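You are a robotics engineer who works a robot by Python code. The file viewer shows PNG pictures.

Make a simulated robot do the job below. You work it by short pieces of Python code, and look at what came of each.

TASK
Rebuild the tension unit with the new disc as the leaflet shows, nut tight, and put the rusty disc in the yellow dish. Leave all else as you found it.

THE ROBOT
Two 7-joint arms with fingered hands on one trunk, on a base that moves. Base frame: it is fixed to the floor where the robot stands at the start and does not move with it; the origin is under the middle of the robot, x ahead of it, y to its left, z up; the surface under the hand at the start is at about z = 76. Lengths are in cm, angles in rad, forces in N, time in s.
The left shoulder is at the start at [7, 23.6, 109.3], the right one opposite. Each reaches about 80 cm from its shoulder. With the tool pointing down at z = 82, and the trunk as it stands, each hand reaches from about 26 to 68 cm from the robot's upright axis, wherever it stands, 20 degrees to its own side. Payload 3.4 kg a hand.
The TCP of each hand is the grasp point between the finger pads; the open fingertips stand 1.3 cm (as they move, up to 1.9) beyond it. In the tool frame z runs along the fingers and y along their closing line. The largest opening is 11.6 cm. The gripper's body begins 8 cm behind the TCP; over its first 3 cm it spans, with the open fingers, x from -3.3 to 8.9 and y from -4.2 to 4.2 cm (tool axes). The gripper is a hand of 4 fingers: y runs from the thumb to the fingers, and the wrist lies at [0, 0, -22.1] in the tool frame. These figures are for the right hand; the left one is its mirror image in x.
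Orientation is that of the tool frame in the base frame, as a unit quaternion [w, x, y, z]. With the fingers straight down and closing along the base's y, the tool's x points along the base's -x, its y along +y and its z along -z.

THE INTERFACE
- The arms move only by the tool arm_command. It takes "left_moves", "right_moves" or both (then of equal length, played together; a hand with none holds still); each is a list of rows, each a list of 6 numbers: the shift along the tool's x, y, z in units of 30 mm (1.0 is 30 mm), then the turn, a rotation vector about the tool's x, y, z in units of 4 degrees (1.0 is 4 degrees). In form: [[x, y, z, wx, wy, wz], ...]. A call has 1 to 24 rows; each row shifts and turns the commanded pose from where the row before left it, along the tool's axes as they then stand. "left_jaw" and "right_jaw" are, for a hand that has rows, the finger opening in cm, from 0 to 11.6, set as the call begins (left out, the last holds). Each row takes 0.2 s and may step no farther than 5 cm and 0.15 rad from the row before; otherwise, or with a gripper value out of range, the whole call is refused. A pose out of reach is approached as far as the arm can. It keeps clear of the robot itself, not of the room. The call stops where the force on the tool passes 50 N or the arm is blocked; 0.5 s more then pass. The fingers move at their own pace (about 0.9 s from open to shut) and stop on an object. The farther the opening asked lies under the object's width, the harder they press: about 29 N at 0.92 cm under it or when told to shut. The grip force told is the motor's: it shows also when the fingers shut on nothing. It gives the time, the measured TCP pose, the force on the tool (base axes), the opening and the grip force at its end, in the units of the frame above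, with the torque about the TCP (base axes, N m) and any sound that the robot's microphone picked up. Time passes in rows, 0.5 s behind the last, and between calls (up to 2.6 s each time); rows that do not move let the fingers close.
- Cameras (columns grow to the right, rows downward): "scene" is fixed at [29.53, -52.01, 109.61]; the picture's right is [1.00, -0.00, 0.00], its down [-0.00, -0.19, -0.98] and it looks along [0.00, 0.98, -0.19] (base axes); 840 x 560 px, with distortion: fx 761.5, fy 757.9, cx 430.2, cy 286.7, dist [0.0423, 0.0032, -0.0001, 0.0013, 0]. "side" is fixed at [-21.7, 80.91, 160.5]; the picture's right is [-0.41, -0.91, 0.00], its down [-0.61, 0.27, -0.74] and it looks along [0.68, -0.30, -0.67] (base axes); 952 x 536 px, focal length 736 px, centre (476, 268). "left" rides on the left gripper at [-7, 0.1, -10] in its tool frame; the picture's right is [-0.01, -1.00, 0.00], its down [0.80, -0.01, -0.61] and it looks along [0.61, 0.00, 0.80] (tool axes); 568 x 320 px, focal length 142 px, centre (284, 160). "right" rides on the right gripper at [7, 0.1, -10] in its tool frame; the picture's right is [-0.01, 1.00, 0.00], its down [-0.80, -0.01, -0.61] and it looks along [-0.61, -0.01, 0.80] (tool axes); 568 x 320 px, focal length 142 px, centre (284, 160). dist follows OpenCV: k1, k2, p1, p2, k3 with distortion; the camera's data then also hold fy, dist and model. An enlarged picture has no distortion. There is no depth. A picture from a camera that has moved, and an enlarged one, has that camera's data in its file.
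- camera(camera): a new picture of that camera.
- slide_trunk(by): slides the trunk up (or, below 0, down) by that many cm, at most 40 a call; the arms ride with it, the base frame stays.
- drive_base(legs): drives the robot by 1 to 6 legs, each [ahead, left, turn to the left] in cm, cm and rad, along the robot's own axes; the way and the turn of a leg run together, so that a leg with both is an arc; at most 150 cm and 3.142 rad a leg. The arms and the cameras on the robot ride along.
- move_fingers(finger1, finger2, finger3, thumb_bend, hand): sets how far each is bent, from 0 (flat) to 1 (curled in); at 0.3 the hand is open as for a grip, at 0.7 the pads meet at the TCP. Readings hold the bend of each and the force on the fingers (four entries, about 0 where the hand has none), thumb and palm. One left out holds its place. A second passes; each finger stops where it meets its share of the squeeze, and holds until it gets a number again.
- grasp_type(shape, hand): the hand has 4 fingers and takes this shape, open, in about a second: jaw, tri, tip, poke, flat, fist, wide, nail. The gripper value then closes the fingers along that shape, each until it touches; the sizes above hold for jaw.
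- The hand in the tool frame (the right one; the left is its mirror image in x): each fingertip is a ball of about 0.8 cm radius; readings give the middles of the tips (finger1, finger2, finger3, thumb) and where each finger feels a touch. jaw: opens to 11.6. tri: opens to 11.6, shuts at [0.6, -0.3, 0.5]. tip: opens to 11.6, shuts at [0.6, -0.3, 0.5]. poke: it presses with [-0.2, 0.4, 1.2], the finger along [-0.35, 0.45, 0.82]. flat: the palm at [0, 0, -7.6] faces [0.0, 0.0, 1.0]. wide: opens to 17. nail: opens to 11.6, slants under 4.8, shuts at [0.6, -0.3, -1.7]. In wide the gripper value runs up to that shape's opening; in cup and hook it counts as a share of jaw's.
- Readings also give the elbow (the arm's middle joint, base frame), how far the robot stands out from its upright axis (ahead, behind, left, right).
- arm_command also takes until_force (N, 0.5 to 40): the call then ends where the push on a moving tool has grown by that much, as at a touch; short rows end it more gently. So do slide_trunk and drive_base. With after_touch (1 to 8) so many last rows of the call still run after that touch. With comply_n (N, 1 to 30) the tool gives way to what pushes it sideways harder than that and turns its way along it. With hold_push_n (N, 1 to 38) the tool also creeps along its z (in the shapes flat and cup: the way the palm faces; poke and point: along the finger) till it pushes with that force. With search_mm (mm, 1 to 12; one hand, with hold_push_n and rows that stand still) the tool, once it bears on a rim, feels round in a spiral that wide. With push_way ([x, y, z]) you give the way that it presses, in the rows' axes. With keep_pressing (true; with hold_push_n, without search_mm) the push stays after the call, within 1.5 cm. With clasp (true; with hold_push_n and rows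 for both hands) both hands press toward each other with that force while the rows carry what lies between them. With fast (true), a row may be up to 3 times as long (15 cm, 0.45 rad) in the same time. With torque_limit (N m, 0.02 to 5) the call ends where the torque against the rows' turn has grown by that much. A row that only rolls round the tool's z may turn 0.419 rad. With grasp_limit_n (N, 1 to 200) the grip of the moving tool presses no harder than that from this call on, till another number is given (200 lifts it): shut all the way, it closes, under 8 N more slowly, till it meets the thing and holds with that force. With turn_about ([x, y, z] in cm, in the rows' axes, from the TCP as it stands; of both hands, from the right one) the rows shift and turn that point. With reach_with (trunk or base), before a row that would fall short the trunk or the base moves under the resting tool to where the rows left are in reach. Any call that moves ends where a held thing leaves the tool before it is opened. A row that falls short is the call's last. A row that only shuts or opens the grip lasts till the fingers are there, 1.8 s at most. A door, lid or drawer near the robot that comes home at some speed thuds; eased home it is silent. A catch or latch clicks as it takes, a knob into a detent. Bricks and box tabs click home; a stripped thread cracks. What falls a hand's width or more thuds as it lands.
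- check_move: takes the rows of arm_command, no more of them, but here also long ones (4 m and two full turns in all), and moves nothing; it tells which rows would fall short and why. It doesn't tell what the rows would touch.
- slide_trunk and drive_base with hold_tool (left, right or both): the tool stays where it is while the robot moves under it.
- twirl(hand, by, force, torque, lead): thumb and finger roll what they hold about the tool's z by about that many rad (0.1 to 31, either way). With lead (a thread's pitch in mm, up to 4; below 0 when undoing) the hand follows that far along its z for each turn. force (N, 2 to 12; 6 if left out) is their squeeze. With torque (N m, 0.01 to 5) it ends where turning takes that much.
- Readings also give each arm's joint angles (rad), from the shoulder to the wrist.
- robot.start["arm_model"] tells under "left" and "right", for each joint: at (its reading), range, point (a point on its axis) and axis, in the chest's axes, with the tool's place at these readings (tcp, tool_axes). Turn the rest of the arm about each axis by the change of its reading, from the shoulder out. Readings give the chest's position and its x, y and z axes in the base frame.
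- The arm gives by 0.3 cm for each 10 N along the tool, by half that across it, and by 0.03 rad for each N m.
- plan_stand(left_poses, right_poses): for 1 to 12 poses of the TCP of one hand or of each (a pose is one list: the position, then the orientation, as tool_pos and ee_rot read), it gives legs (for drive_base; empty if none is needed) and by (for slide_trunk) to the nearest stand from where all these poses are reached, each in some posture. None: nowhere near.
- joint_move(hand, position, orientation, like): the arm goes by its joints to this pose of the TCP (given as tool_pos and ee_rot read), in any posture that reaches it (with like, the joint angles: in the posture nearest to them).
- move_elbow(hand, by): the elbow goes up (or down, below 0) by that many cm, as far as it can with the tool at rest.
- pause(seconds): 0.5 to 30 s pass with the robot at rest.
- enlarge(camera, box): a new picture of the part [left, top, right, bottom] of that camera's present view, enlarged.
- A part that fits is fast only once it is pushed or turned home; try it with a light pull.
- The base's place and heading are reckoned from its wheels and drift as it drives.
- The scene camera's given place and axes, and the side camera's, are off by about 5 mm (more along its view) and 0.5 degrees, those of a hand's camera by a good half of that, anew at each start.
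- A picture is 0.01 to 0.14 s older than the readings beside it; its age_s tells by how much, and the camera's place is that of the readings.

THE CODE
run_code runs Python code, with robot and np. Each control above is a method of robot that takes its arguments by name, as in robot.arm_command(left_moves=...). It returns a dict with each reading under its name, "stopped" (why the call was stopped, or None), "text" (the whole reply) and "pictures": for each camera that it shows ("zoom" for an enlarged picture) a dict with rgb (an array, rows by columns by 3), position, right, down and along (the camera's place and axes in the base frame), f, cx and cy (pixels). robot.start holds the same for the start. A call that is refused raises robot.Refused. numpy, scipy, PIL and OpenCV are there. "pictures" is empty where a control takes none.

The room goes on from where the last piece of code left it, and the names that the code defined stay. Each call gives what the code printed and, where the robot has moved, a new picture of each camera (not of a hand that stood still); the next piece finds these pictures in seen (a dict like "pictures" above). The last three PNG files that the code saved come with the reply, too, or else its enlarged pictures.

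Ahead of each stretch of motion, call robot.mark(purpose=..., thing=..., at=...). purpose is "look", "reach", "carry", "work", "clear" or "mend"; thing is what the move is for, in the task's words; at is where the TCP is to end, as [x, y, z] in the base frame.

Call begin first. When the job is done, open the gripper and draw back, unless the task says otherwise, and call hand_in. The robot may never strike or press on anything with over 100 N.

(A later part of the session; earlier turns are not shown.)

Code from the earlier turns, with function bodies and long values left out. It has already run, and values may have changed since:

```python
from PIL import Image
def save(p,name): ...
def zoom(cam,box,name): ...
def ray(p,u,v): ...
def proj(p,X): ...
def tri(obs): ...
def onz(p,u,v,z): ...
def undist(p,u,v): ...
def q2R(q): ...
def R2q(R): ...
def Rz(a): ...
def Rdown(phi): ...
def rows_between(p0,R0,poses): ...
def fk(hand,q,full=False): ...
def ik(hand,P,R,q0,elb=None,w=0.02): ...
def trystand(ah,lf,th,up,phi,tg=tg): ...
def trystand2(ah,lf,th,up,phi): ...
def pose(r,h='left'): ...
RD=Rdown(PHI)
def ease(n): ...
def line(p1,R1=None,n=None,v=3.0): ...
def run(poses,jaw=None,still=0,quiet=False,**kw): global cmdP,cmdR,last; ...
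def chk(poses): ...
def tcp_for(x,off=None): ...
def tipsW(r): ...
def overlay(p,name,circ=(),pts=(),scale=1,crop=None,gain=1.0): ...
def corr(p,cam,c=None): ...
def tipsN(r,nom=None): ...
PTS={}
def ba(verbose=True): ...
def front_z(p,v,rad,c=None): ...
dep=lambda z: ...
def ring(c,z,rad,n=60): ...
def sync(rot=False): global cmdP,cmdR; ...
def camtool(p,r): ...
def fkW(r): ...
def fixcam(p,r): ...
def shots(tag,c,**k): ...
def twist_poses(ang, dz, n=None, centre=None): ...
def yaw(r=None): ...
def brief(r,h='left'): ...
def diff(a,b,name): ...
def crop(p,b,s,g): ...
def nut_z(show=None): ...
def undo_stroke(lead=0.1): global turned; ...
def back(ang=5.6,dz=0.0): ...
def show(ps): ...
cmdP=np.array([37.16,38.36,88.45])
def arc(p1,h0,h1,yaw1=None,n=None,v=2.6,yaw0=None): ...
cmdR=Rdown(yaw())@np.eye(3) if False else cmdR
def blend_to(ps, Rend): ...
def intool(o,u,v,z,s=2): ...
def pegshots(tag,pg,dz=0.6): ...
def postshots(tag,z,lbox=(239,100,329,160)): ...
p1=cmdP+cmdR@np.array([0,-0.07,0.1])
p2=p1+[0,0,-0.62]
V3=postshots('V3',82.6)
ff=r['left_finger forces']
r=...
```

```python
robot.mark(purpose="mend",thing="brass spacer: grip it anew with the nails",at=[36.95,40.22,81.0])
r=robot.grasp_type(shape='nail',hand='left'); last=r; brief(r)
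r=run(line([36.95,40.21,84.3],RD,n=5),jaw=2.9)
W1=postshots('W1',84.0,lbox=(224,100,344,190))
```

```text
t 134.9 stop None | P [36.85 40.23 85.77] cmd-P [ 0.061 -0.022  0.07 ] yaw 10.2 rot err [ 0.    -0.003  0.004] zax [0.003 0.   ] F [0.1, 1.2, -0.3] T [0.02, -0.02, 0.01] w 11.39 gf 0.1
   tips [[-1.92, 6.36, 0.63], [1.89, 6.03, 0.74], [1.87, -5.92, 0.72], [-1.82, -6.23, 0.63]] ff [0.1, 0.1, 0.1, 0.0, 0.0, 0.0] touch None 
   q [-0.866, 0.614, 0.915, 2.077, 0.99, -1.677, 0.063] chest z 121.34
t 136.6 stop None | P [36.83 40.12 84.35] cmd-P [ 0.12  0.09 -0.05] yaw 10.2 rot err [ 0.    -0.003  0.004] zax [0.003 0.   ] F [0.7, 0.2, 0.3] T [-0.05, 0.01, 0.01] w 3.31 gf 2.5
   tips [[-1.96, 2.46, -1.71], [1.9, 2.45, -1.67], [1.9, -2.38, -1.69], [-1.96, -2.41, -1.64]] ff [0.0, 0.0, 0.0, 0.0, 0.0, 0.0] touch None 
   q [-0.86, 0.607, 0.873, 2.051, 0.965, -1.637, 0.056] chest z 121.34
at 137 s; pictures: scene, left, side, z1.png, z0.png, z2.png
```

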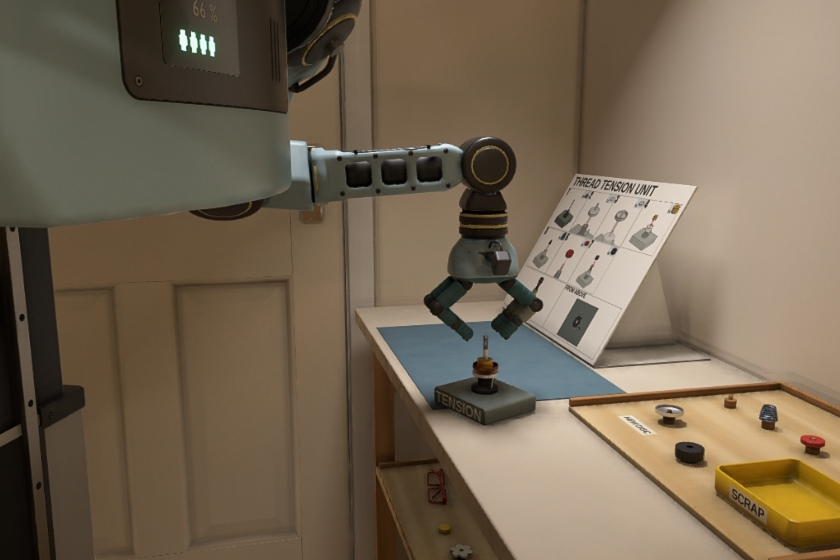

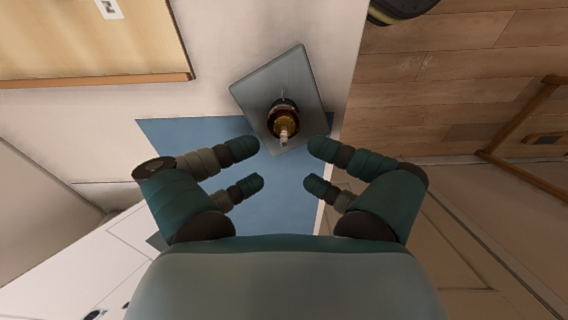

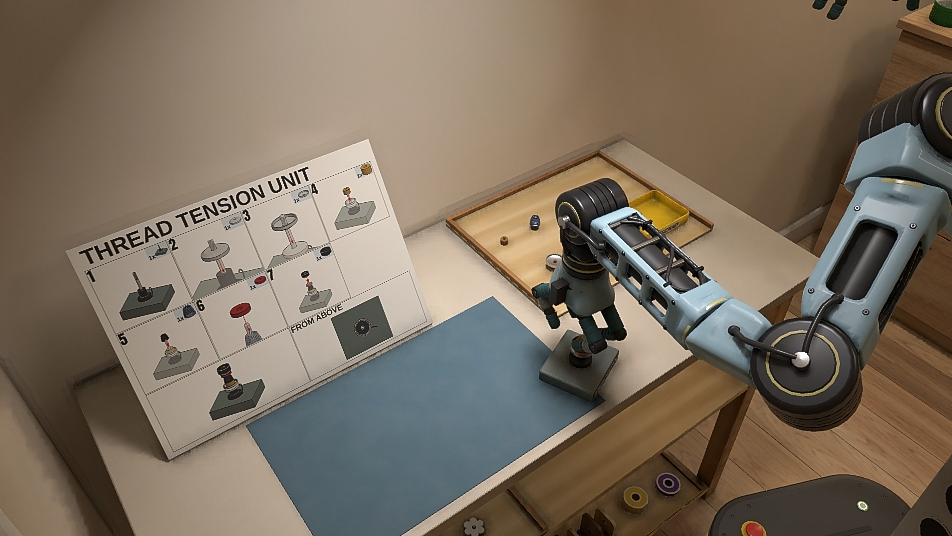

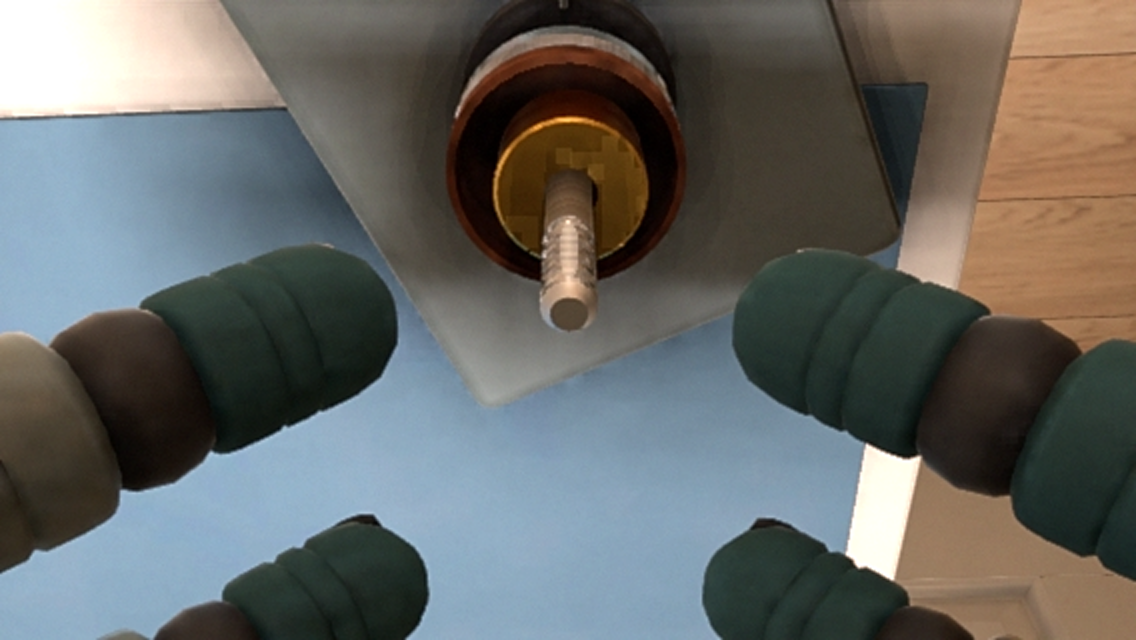

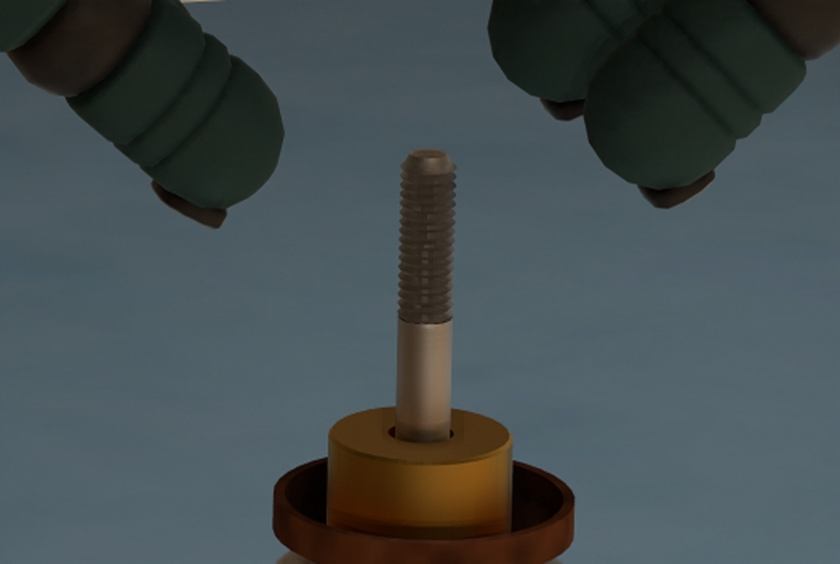

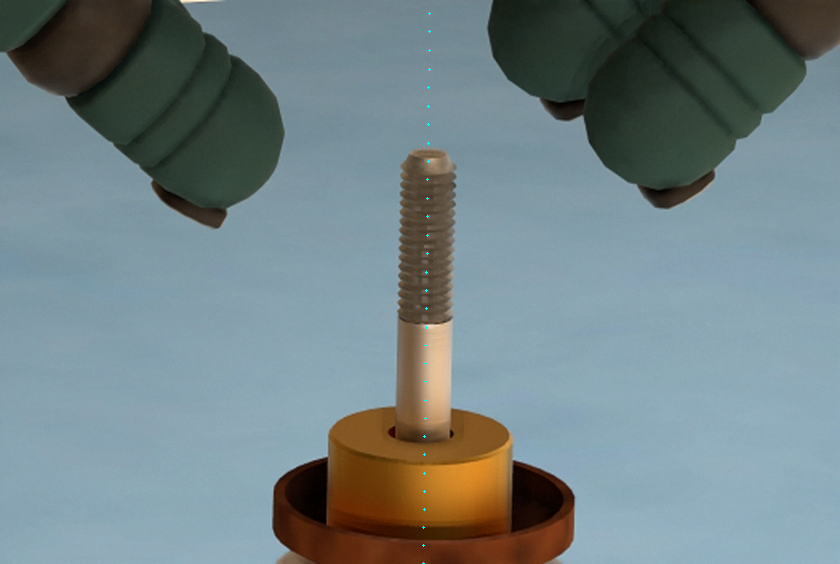

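```python
r=run(line([36.92,40.21,81.4],RD,n=6),jaw=1.6,still=2)
W2=postshots('W2',82.6,lbox=(224,100,344,190))
```

```text
t 138.3 stop None | P [36.86 40.22 81.33] cmd-P [ 0.06 -0.01  0.07] yaw 10.2 rot err [ 0.    -0.003  0.004] zax [0.003 0.   ] F [-0.1, 0.48, 0.2] T [-0.01, -0.01, 0.02] w 1.63 gf 0.0
   tips [[-1.89, 1.61, -1.66], [1.93, 1.63, -1.8], [1.94, -1.58, -1.89], [-1.88, -1.54, -1.65]] ff [0.1, 0.0, 0.0, 0.0, 0.0, 0.0] touch None 
   q [-0.843, 0.597, 0.798, 1.993, 0.92, -1.562, 0.04] chest z 121.34
at 138 s; pictures: scene, left, side, z1.png, z0.png, z2.png
```

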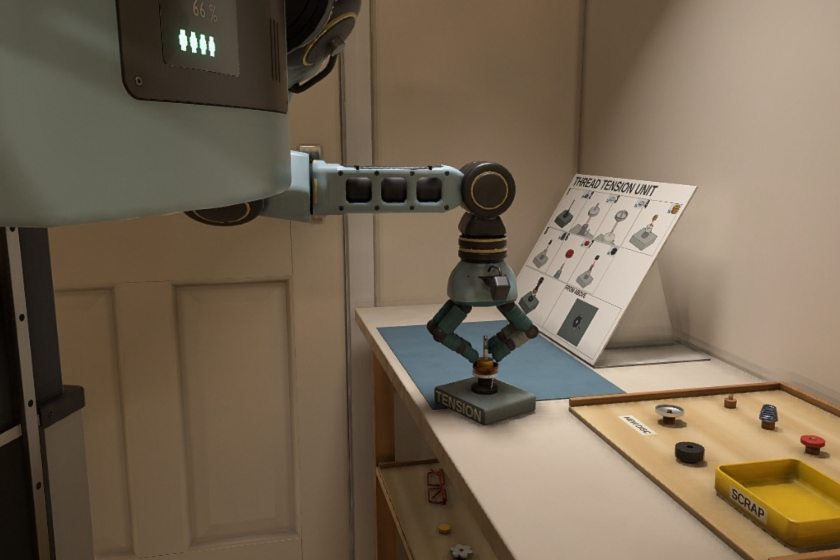

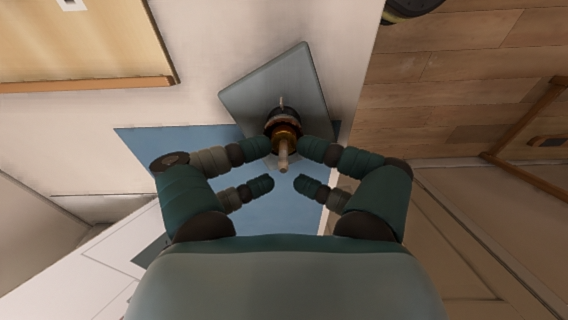

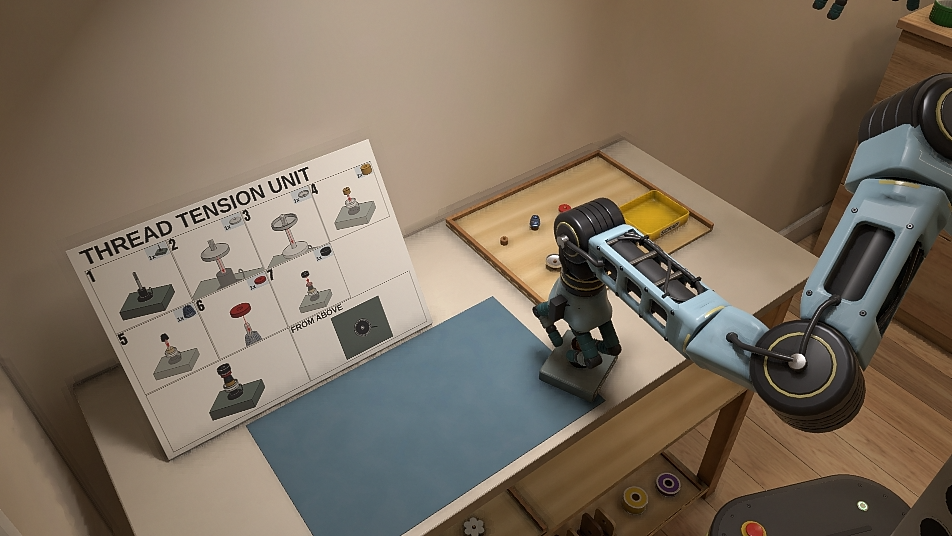

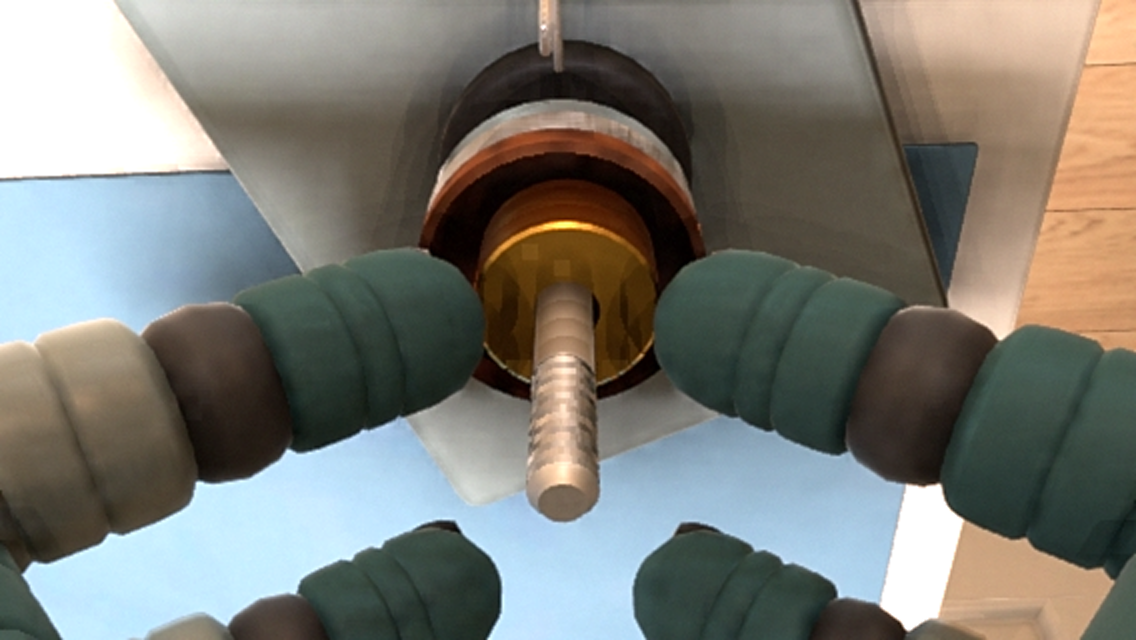

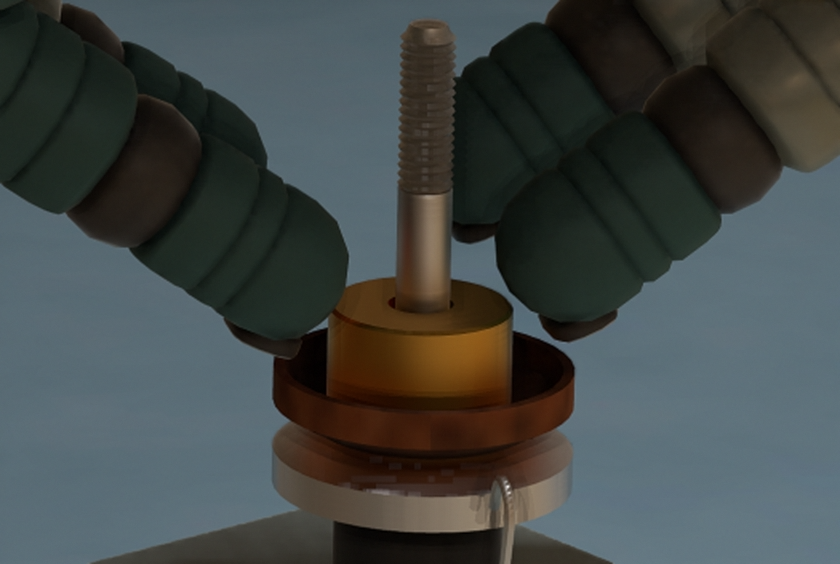

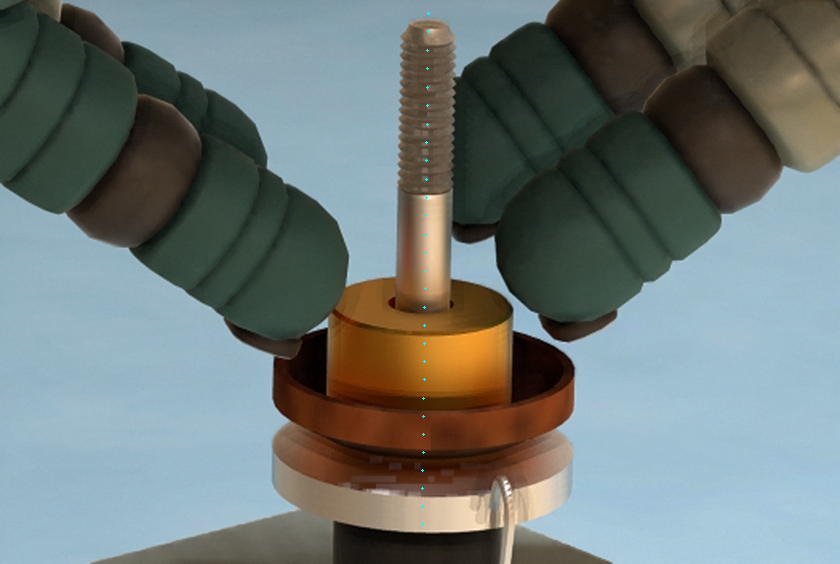

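```python
p1=cmdP+cmdR@np.array([0.04,0,0.2]); p2=p1+[0,0,-0.5]
r=run([(p1,cmdR)]+[(p1+(p2-p1)*k,cmdR) for k in (0.3,0.55,0.8,1.0)],until_force=3.0)
W3=postshots('W3',82.6,lbox=(224,100,344,190)); Image.open('z2.png').save('z3.png')
r=run([],still=6,jaw=0,grasp_limit_n=5,hold_push_n=3)
W4=postshots('W4',82.6,lbox=(224,100,344,190))
overlay(W3['c'],'z3.png',gain=1.7)
```

```text
t 140.0 stop stopped in row 5 (left hand): the force on the tool changed by as much as was asked; the commanded pose now lies on the row's line, as far along as the tool got | P [36.91 40.25 81.  ] cmd-P [ 0.003 -0.001 -0.3  ] yaw 10.2 rot err [ 0.    -0.003  0.004] zax [0.003 0.   ] F [-0.1, 0.1, 0.6] T [0.02, -0.02, 0.01] w 1.64 gf 0.1
   tips [[-1.92, 1.62, -1.71], [1.93, 1.63, -1.8], [1.94, -1.58, -1.89], [-1.92, -1.64, -1.8]] ff [0.3, 0.1, 0.0, 0.1, 0.2, 0.0] touch [[-1.49, 1.27, -0.87], None, None, [-1.63, -1.32, -0.96]] 
   q [-0.84, 0.597, 0.791, 1.981, 0.915, -1.553, 0.035] chest z 121.34
    ["stopped in row 5 (left hand): the force on the tool changed by as much as was asked; the commanded pose now lies on the row's line, as far along as the tool got"]
t 141.8 stop None | P [36.88 40.15 80.83] cmd-P [ 0.033  0.099 -0.13 ] yaw 10.2 rot err [ 0.    -0.003  0.004] zax [0.003 0.   ] F [-0.03, -0.01, 1.87] T [0.01, -0.01, 0.01] w 0.59 gf 5.2
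   tips [[-1.9, 1.28, -1.77], [1.94, 0.49, -1.91], [1.97, -0.56, -1.92], [-1.89, -1.21, -1.81]] ff [4.2, 0.0, 0.0, 0.0, 4.8, 0.1] touch [[-1.83, 1.04, -1.23], None, None, [-1.83, -0.87, -1.3]] 
   q [-0.84, 0.595, 0.787, 1.979, 0.913, -1.55, 0.035] chest z 121.34
at 142 s; pictures: scene, left, side, z0.png, z2.png, z3.png
```

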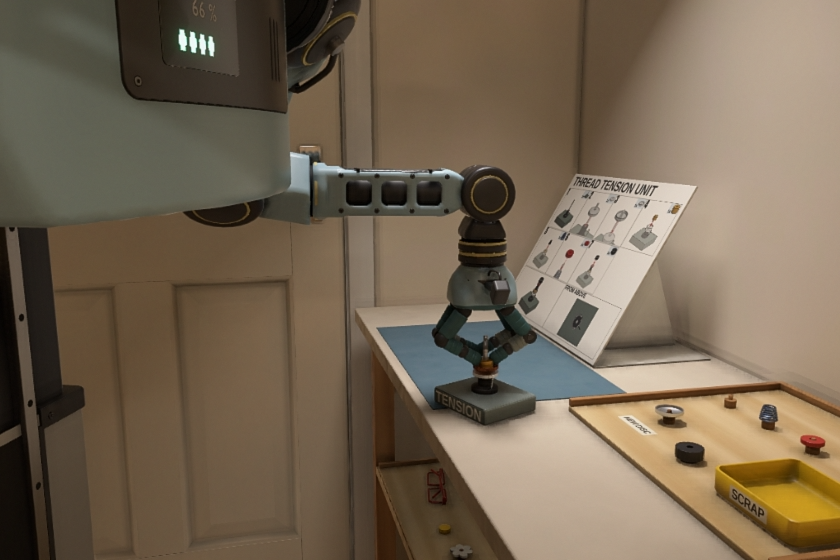

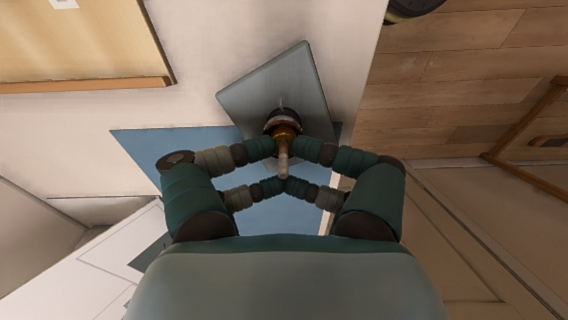

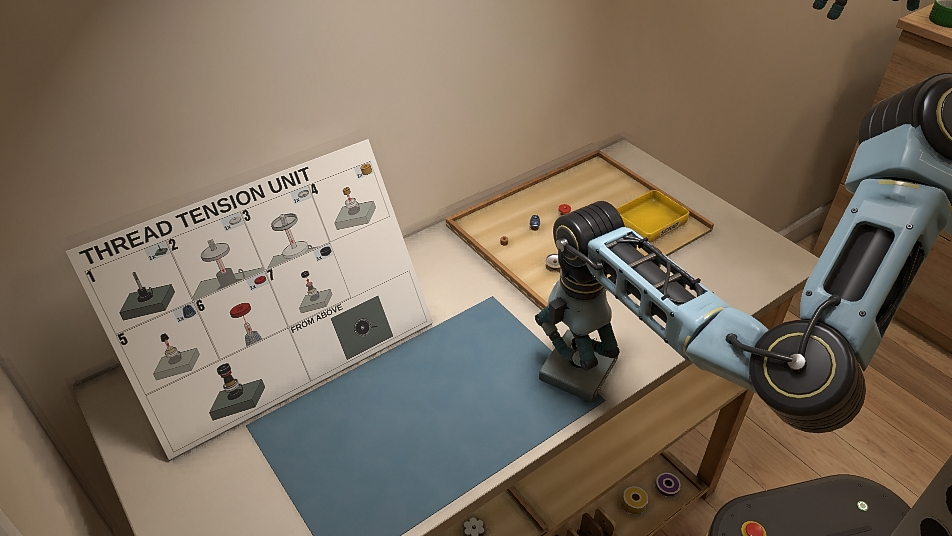

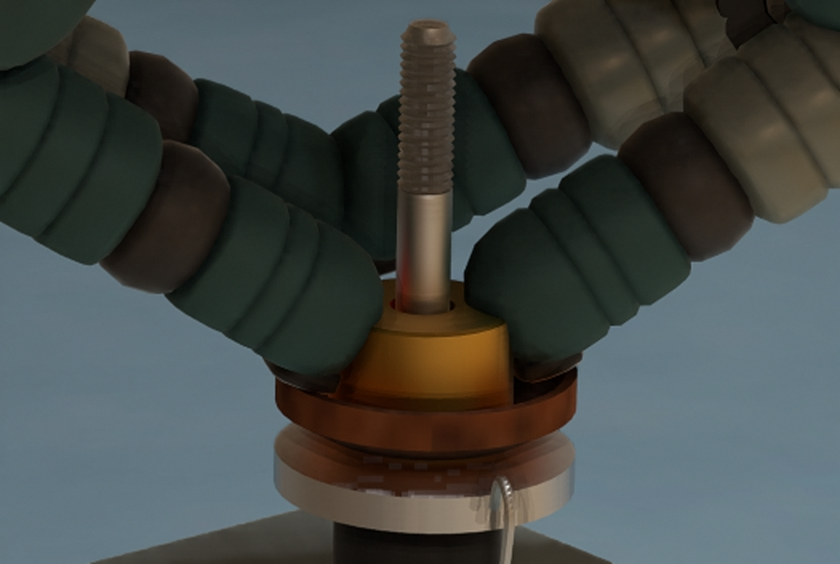

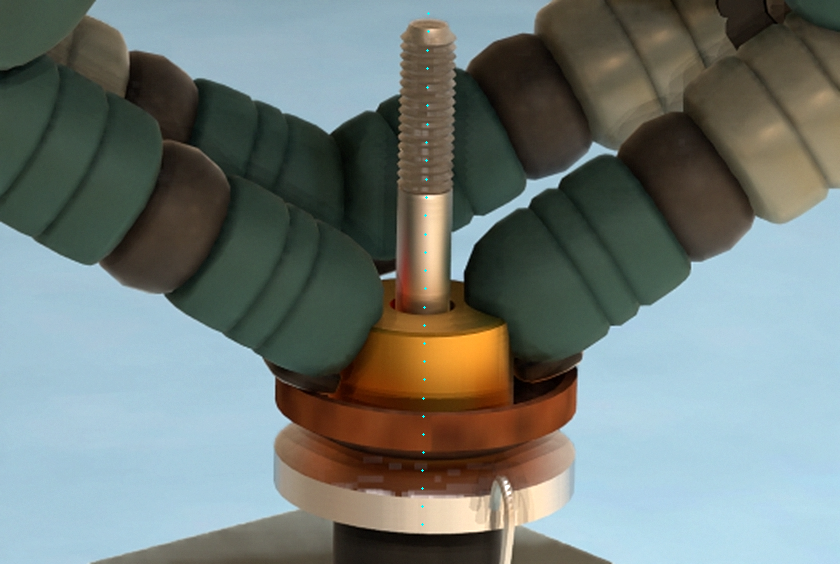

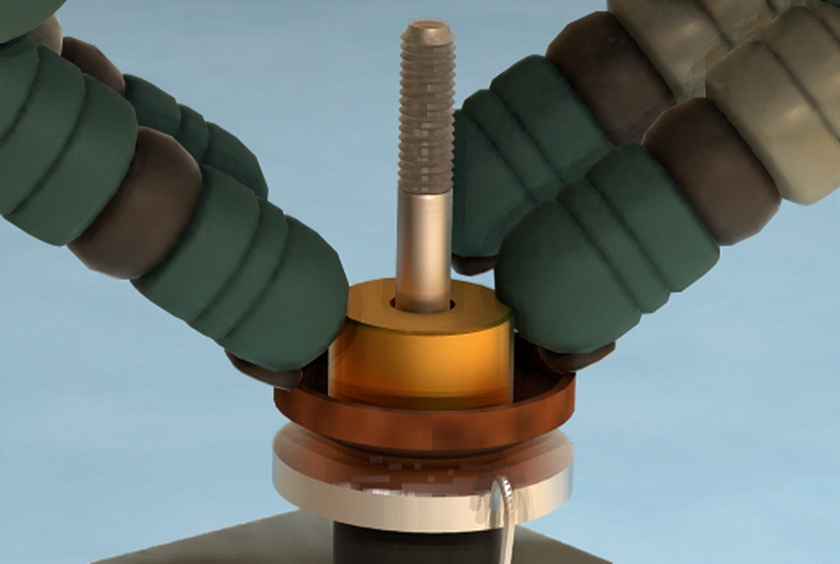

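```python
cmdP[2]=80.8
robot.mark(purpose="carry",thing="brass spacer, to a peg on the tray",at=[66.75,38.35,77.3])
r=run(line(cmdP+[0,0,1.6],n=4),until_force=5)
W5=postshots('W5',83.5,lbox=(224,100,344,190))
```

```text
t 143.0 stop None | P [36.82 40.2  82.3 ] cmd-P [0.093 0.049 0.1  ] yaw 10.2 rot err [ 0.    -0.003  0.004] zax [0.003 0.   ] F [-0.1, -0.5, -0.5] T [-0.05, 0.01, 0.0] w 0.51 gf 5.1
   tips [[-1.9, 1.28, -1.77], [1.94, 0.49, -1.91], [1.88, -0.53, -1.89], [-1.89, -1.21, -1.81]] ff [3.5, 0.1, 0.1, 0.0, 3.5, 0.1] touch [[-1.8, 1.02, -0.99], None, None, [-1.82, -0.91, -0.97]] 
   q [-0.848, 0.597, 0.822, 2.012, 0.932, -1.587, 0.042] chest z 121.34
at 143 s; pictures: scene, left, side, z1.png, z0.png, z2.png
```

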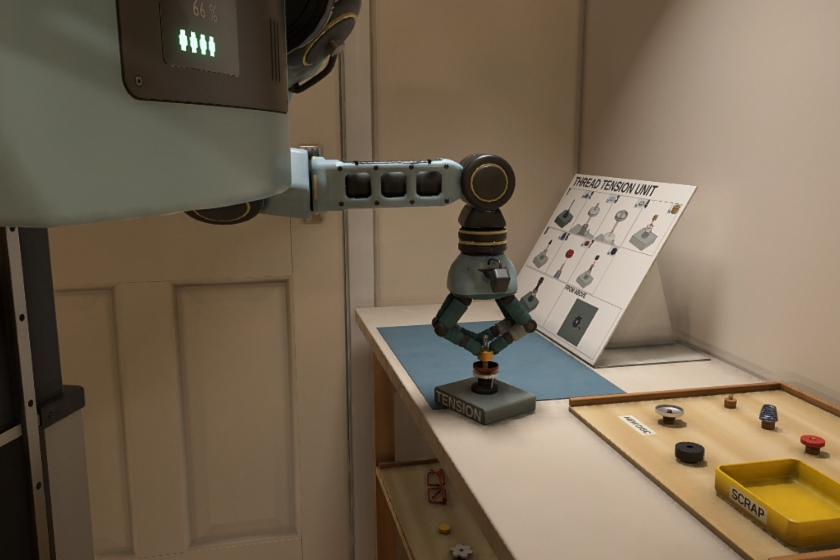

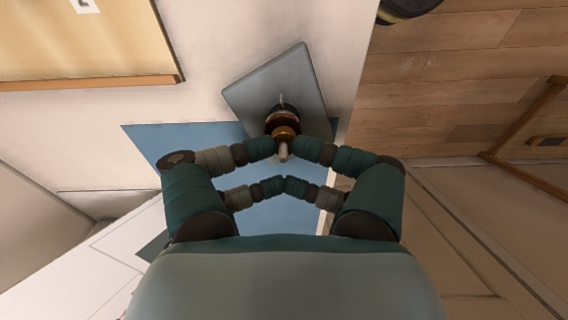

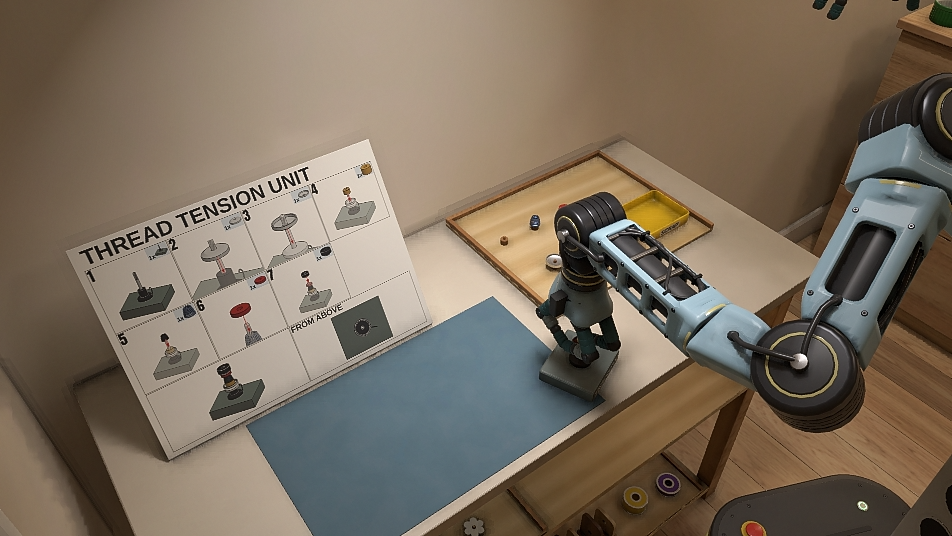

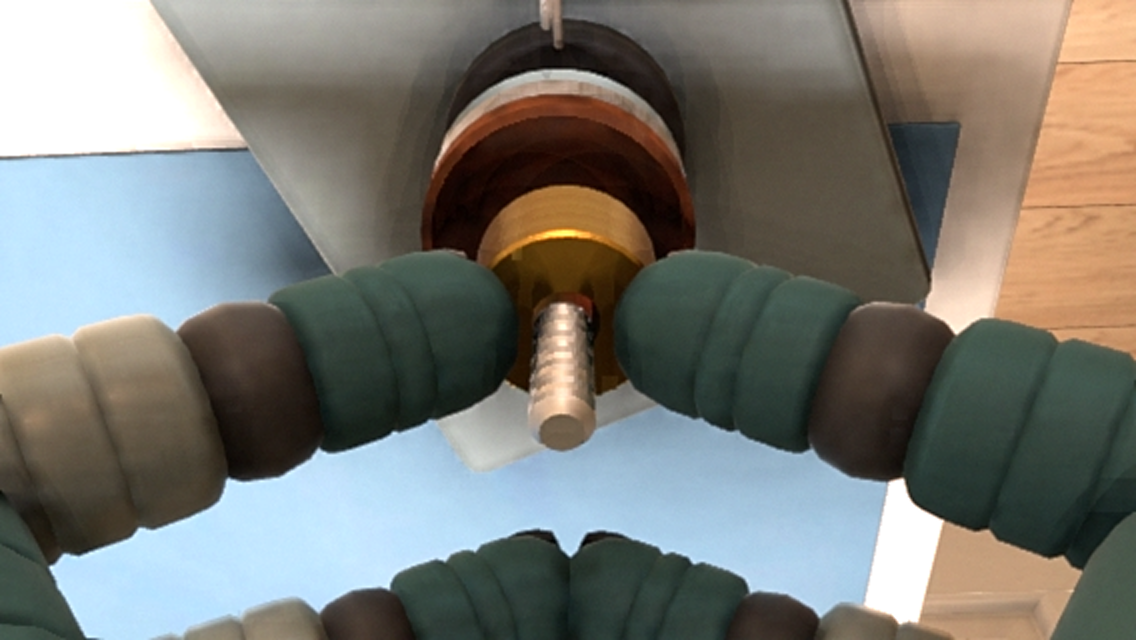

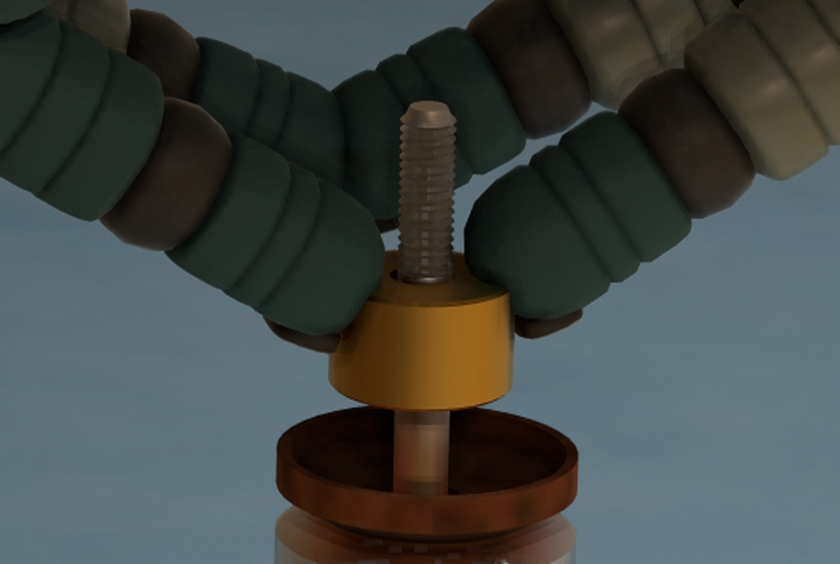

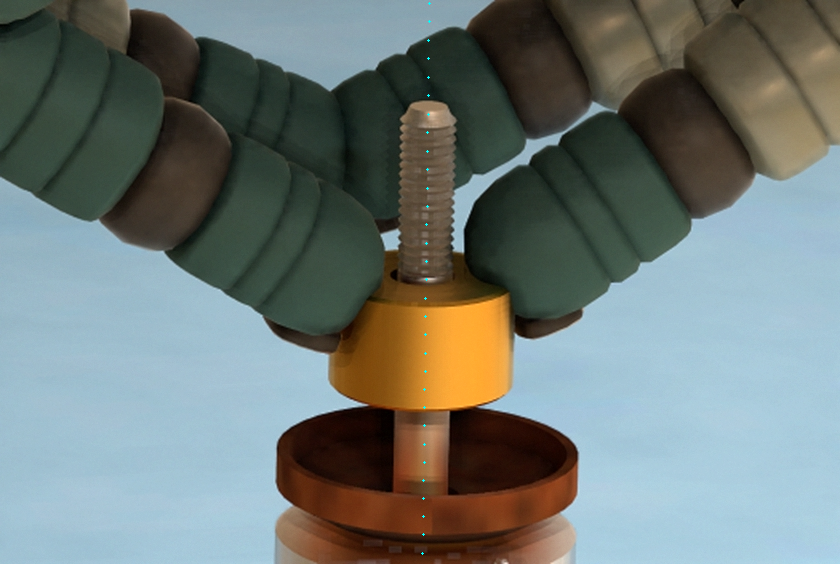

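```python
pg=PTS['peg1']
r=run(line(cmdP+[0,0,3.7],n=7),until_force=5)
ff=r['left_finger forces']
if r['stopped'] is None and min(ff[0],ff[4])>1.5 and abs(r['left_fingertips'][0][1]-r['left_fingertips'][3][1])>2.2:
    ps=blend_to(arc([66.74,38.42,78.4],3.5,8),RD); show(ps)
    r=run(ps)
    X1=pegshots('X1',pg)
    o=X1; o['l']=fixcam(zoom('left',[244,110,324,170],'z0.png'),last); overlay(o['l'],'z1.png',scale=2,gain=1.7)
    o['s']=zoom('side',[480,215,530,255],'z3.png'); overlay(corr(o['s'],'side'),'z3.png',pts=[np.array(pg)+[0,0,h] for h in np.arange(-1.6,3,0.1)],gain=1.7)
    overlay(corr(o['c'],'scene'),'z2.png',pts=[np.array(pg)+[0,0,h] for h in np.arange(-1.6,3,0.1)],gain=1.5)
```

```text
t 145.3 stop None | P [36.76 40.22 86.02] cmd-P [0.153 0.029 0.08 ] yaw 10.2 rot err [ 0.    -0.003  0.004] zax [0.003 0.   ] F [-0.2, 0.3, -0.9] T [-0.02, -0.05, 0.03] w 0.57 gf 5.0
   tips [[-1.9, 1.26, -1.75], [1.94, 0.49, -1.91], [1.88, -0.53, -1.89], [-1.88, -1.18, -1.92]] ff [4.5, 0.0, 0.0, 0.0, 4.3, 0.1] touch [[-1.78, 1.1, -0.97], None, None, [-1.73, -0.89, -1.01]] 
   q [-0.862, 0.609, 0.922, 2.082, 0.988, -1.689, 0.059] chest z 121.34
[[37.4, 40.2, 86.8], [39.0, 40.1, 87.3], [41.3, 40.0, 87.5], [44.3, 39.8, 87.5], [47.6, 39.6, 87.2], [51.2, 39.4, 86.7], [54.9, 39.1, 85.9], [58.4, 38.9, 84.9], [61.5, 38.7, 83.7], [64.1, 38.6, 82.3], [65.8, 38.5, 80.7], [66.6, 38.4, 79.3], [66.7, 38.4, 78.4]]
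t 148.7 stop None | P [66.79 38.46 78.27] cmd-P [-0.05 -0.04  0.13] yaw 10.2 rot err [ 0.    -0.003  0.004] zax [0.003 0.   ] F [-1.1, 0.5, 0.1] T [0.02, -0.02, 0.01] w 0.41 gf 5.2
   tips [[-1.95, 1.19, -1.8], [1.94, 0.49, -1.91], [1.88, -0.53, -1.89], [-1.92, -1.18, -1.72]] ff [3.8, 0.0, 0.0, 0.1, 4.3, 0.0] touch [[-1.72, 0.96, -1.0], None, None, [-1.8, -1.02, -0.98]] 
   q [0.873, 0.698, -0.398, 0.431, 0.768, -1.347, -0.136] chest z 121.22
at 149 s; pictures: scene, left, side, z1.png, z3.png, z2.png
```

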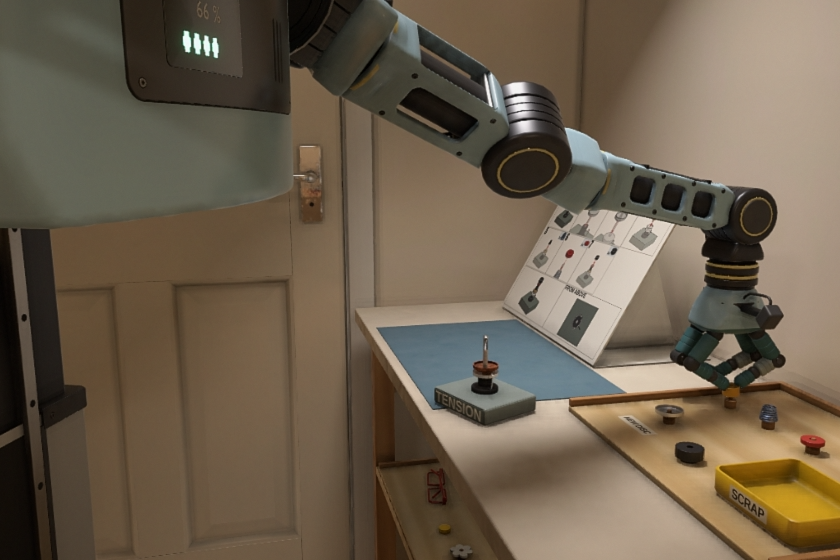

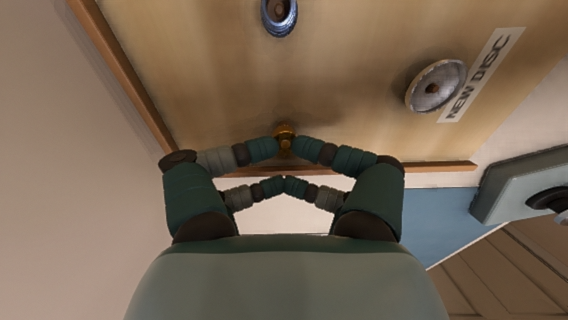

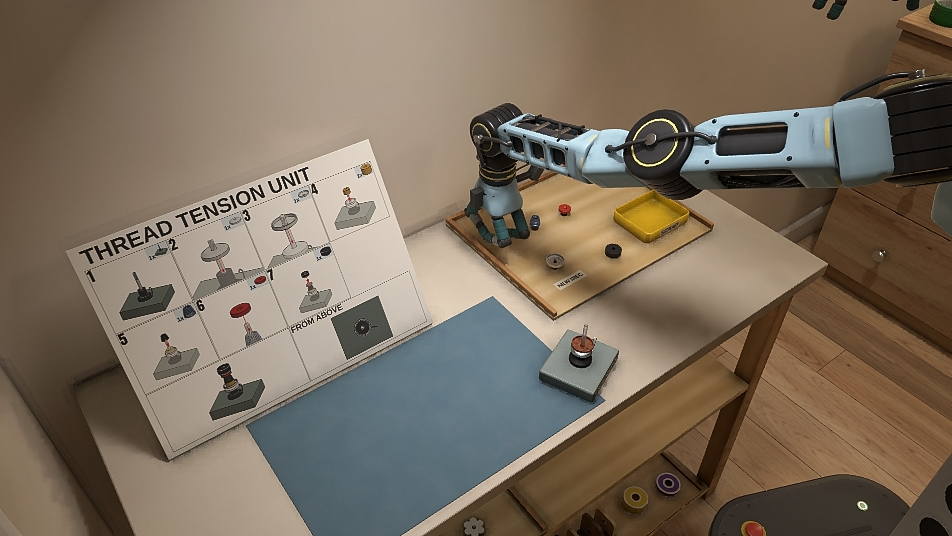

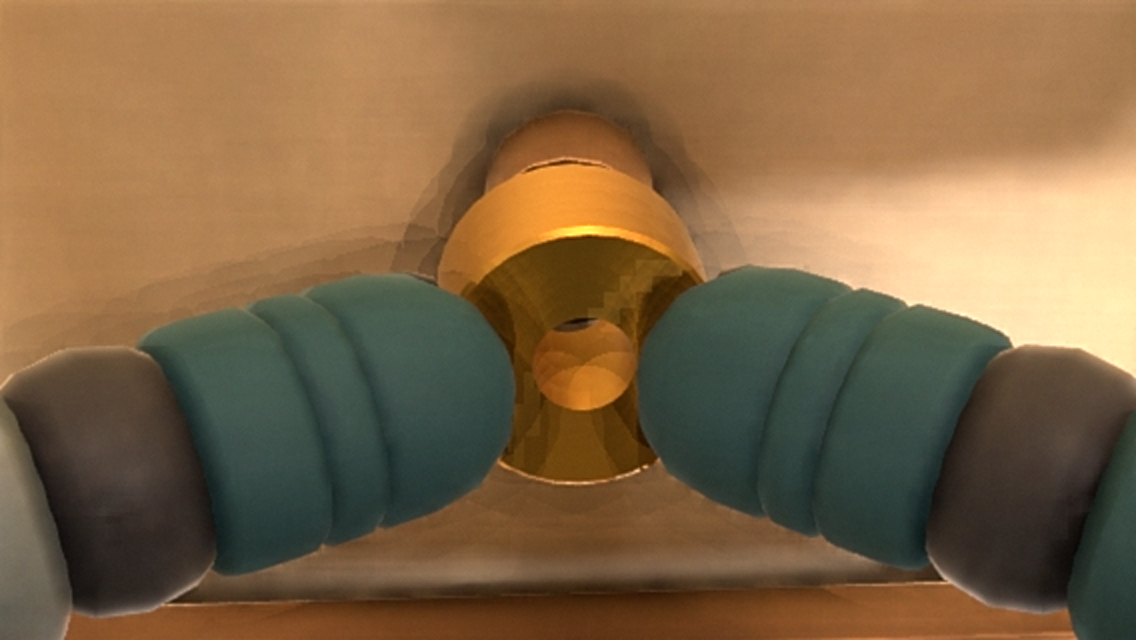

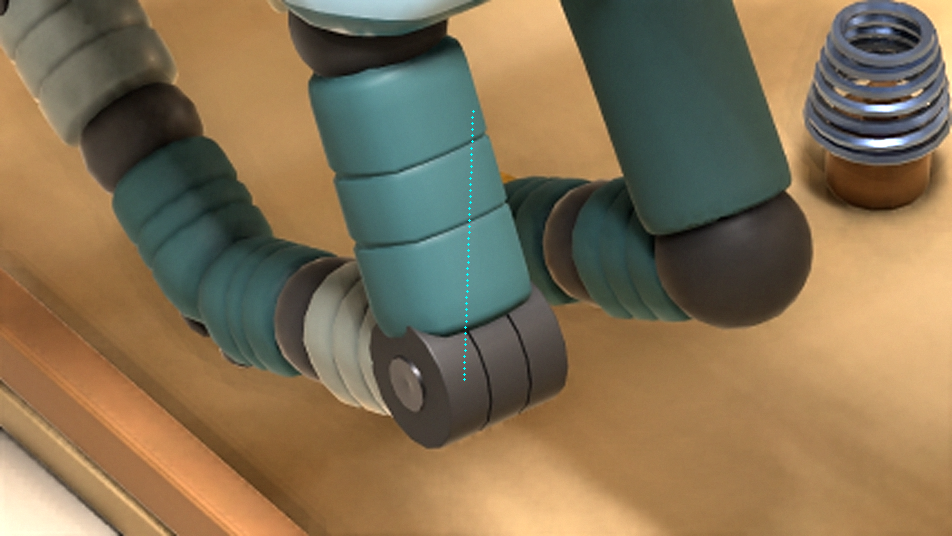

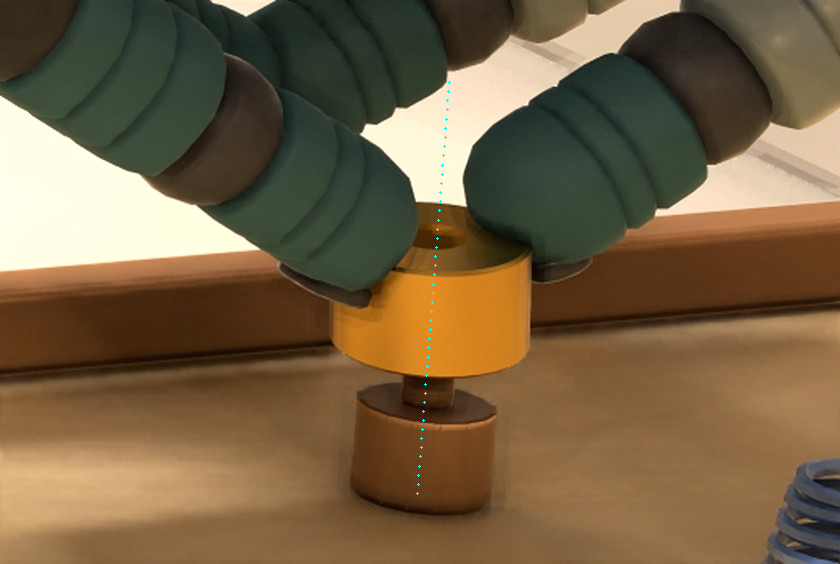

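```python
p2=cmdP+[0,0,-0.68]
r=run([(cmdP+(p2-cmdP)*k,cmdR) for k in (0.25,0.55,0.82,1.0)],until_force=2.0)
X2=pegshots('X2',pg,dz=0.2)
```

```text
t 150.1 stop None | P [66.82 38.45 77.69] cmd-P [-0.08 -0.03  0.03] yaw 10.2 rot err [ 0.    -0.003  0.004] zax [0.003 0.   ] F [-1.9, -0.6, 0.8] T [0.01, 0.01, -0.03] w 0.44 gf 5.2
   tips [[-1.95, 1.19, -1.8], [1.94, 0.49, -1.91], [1.88, -0.53, -1.89], [-1.92, -1.18, -1.72]] ff [3.6, 0.1, 0.1, 0.0, 4.8, 0.0] touch [[-1.83, 0.91, -0.9], None, None, [-1.81, -1.02, -0.86]] 
   q [0.944, 0.661, -0.414, 0.295, 0.75, -1.295, -0.187] chest z 121.22
at 150 s; pictures: scene, left, side, z1.png, z0.png, z2.png
```

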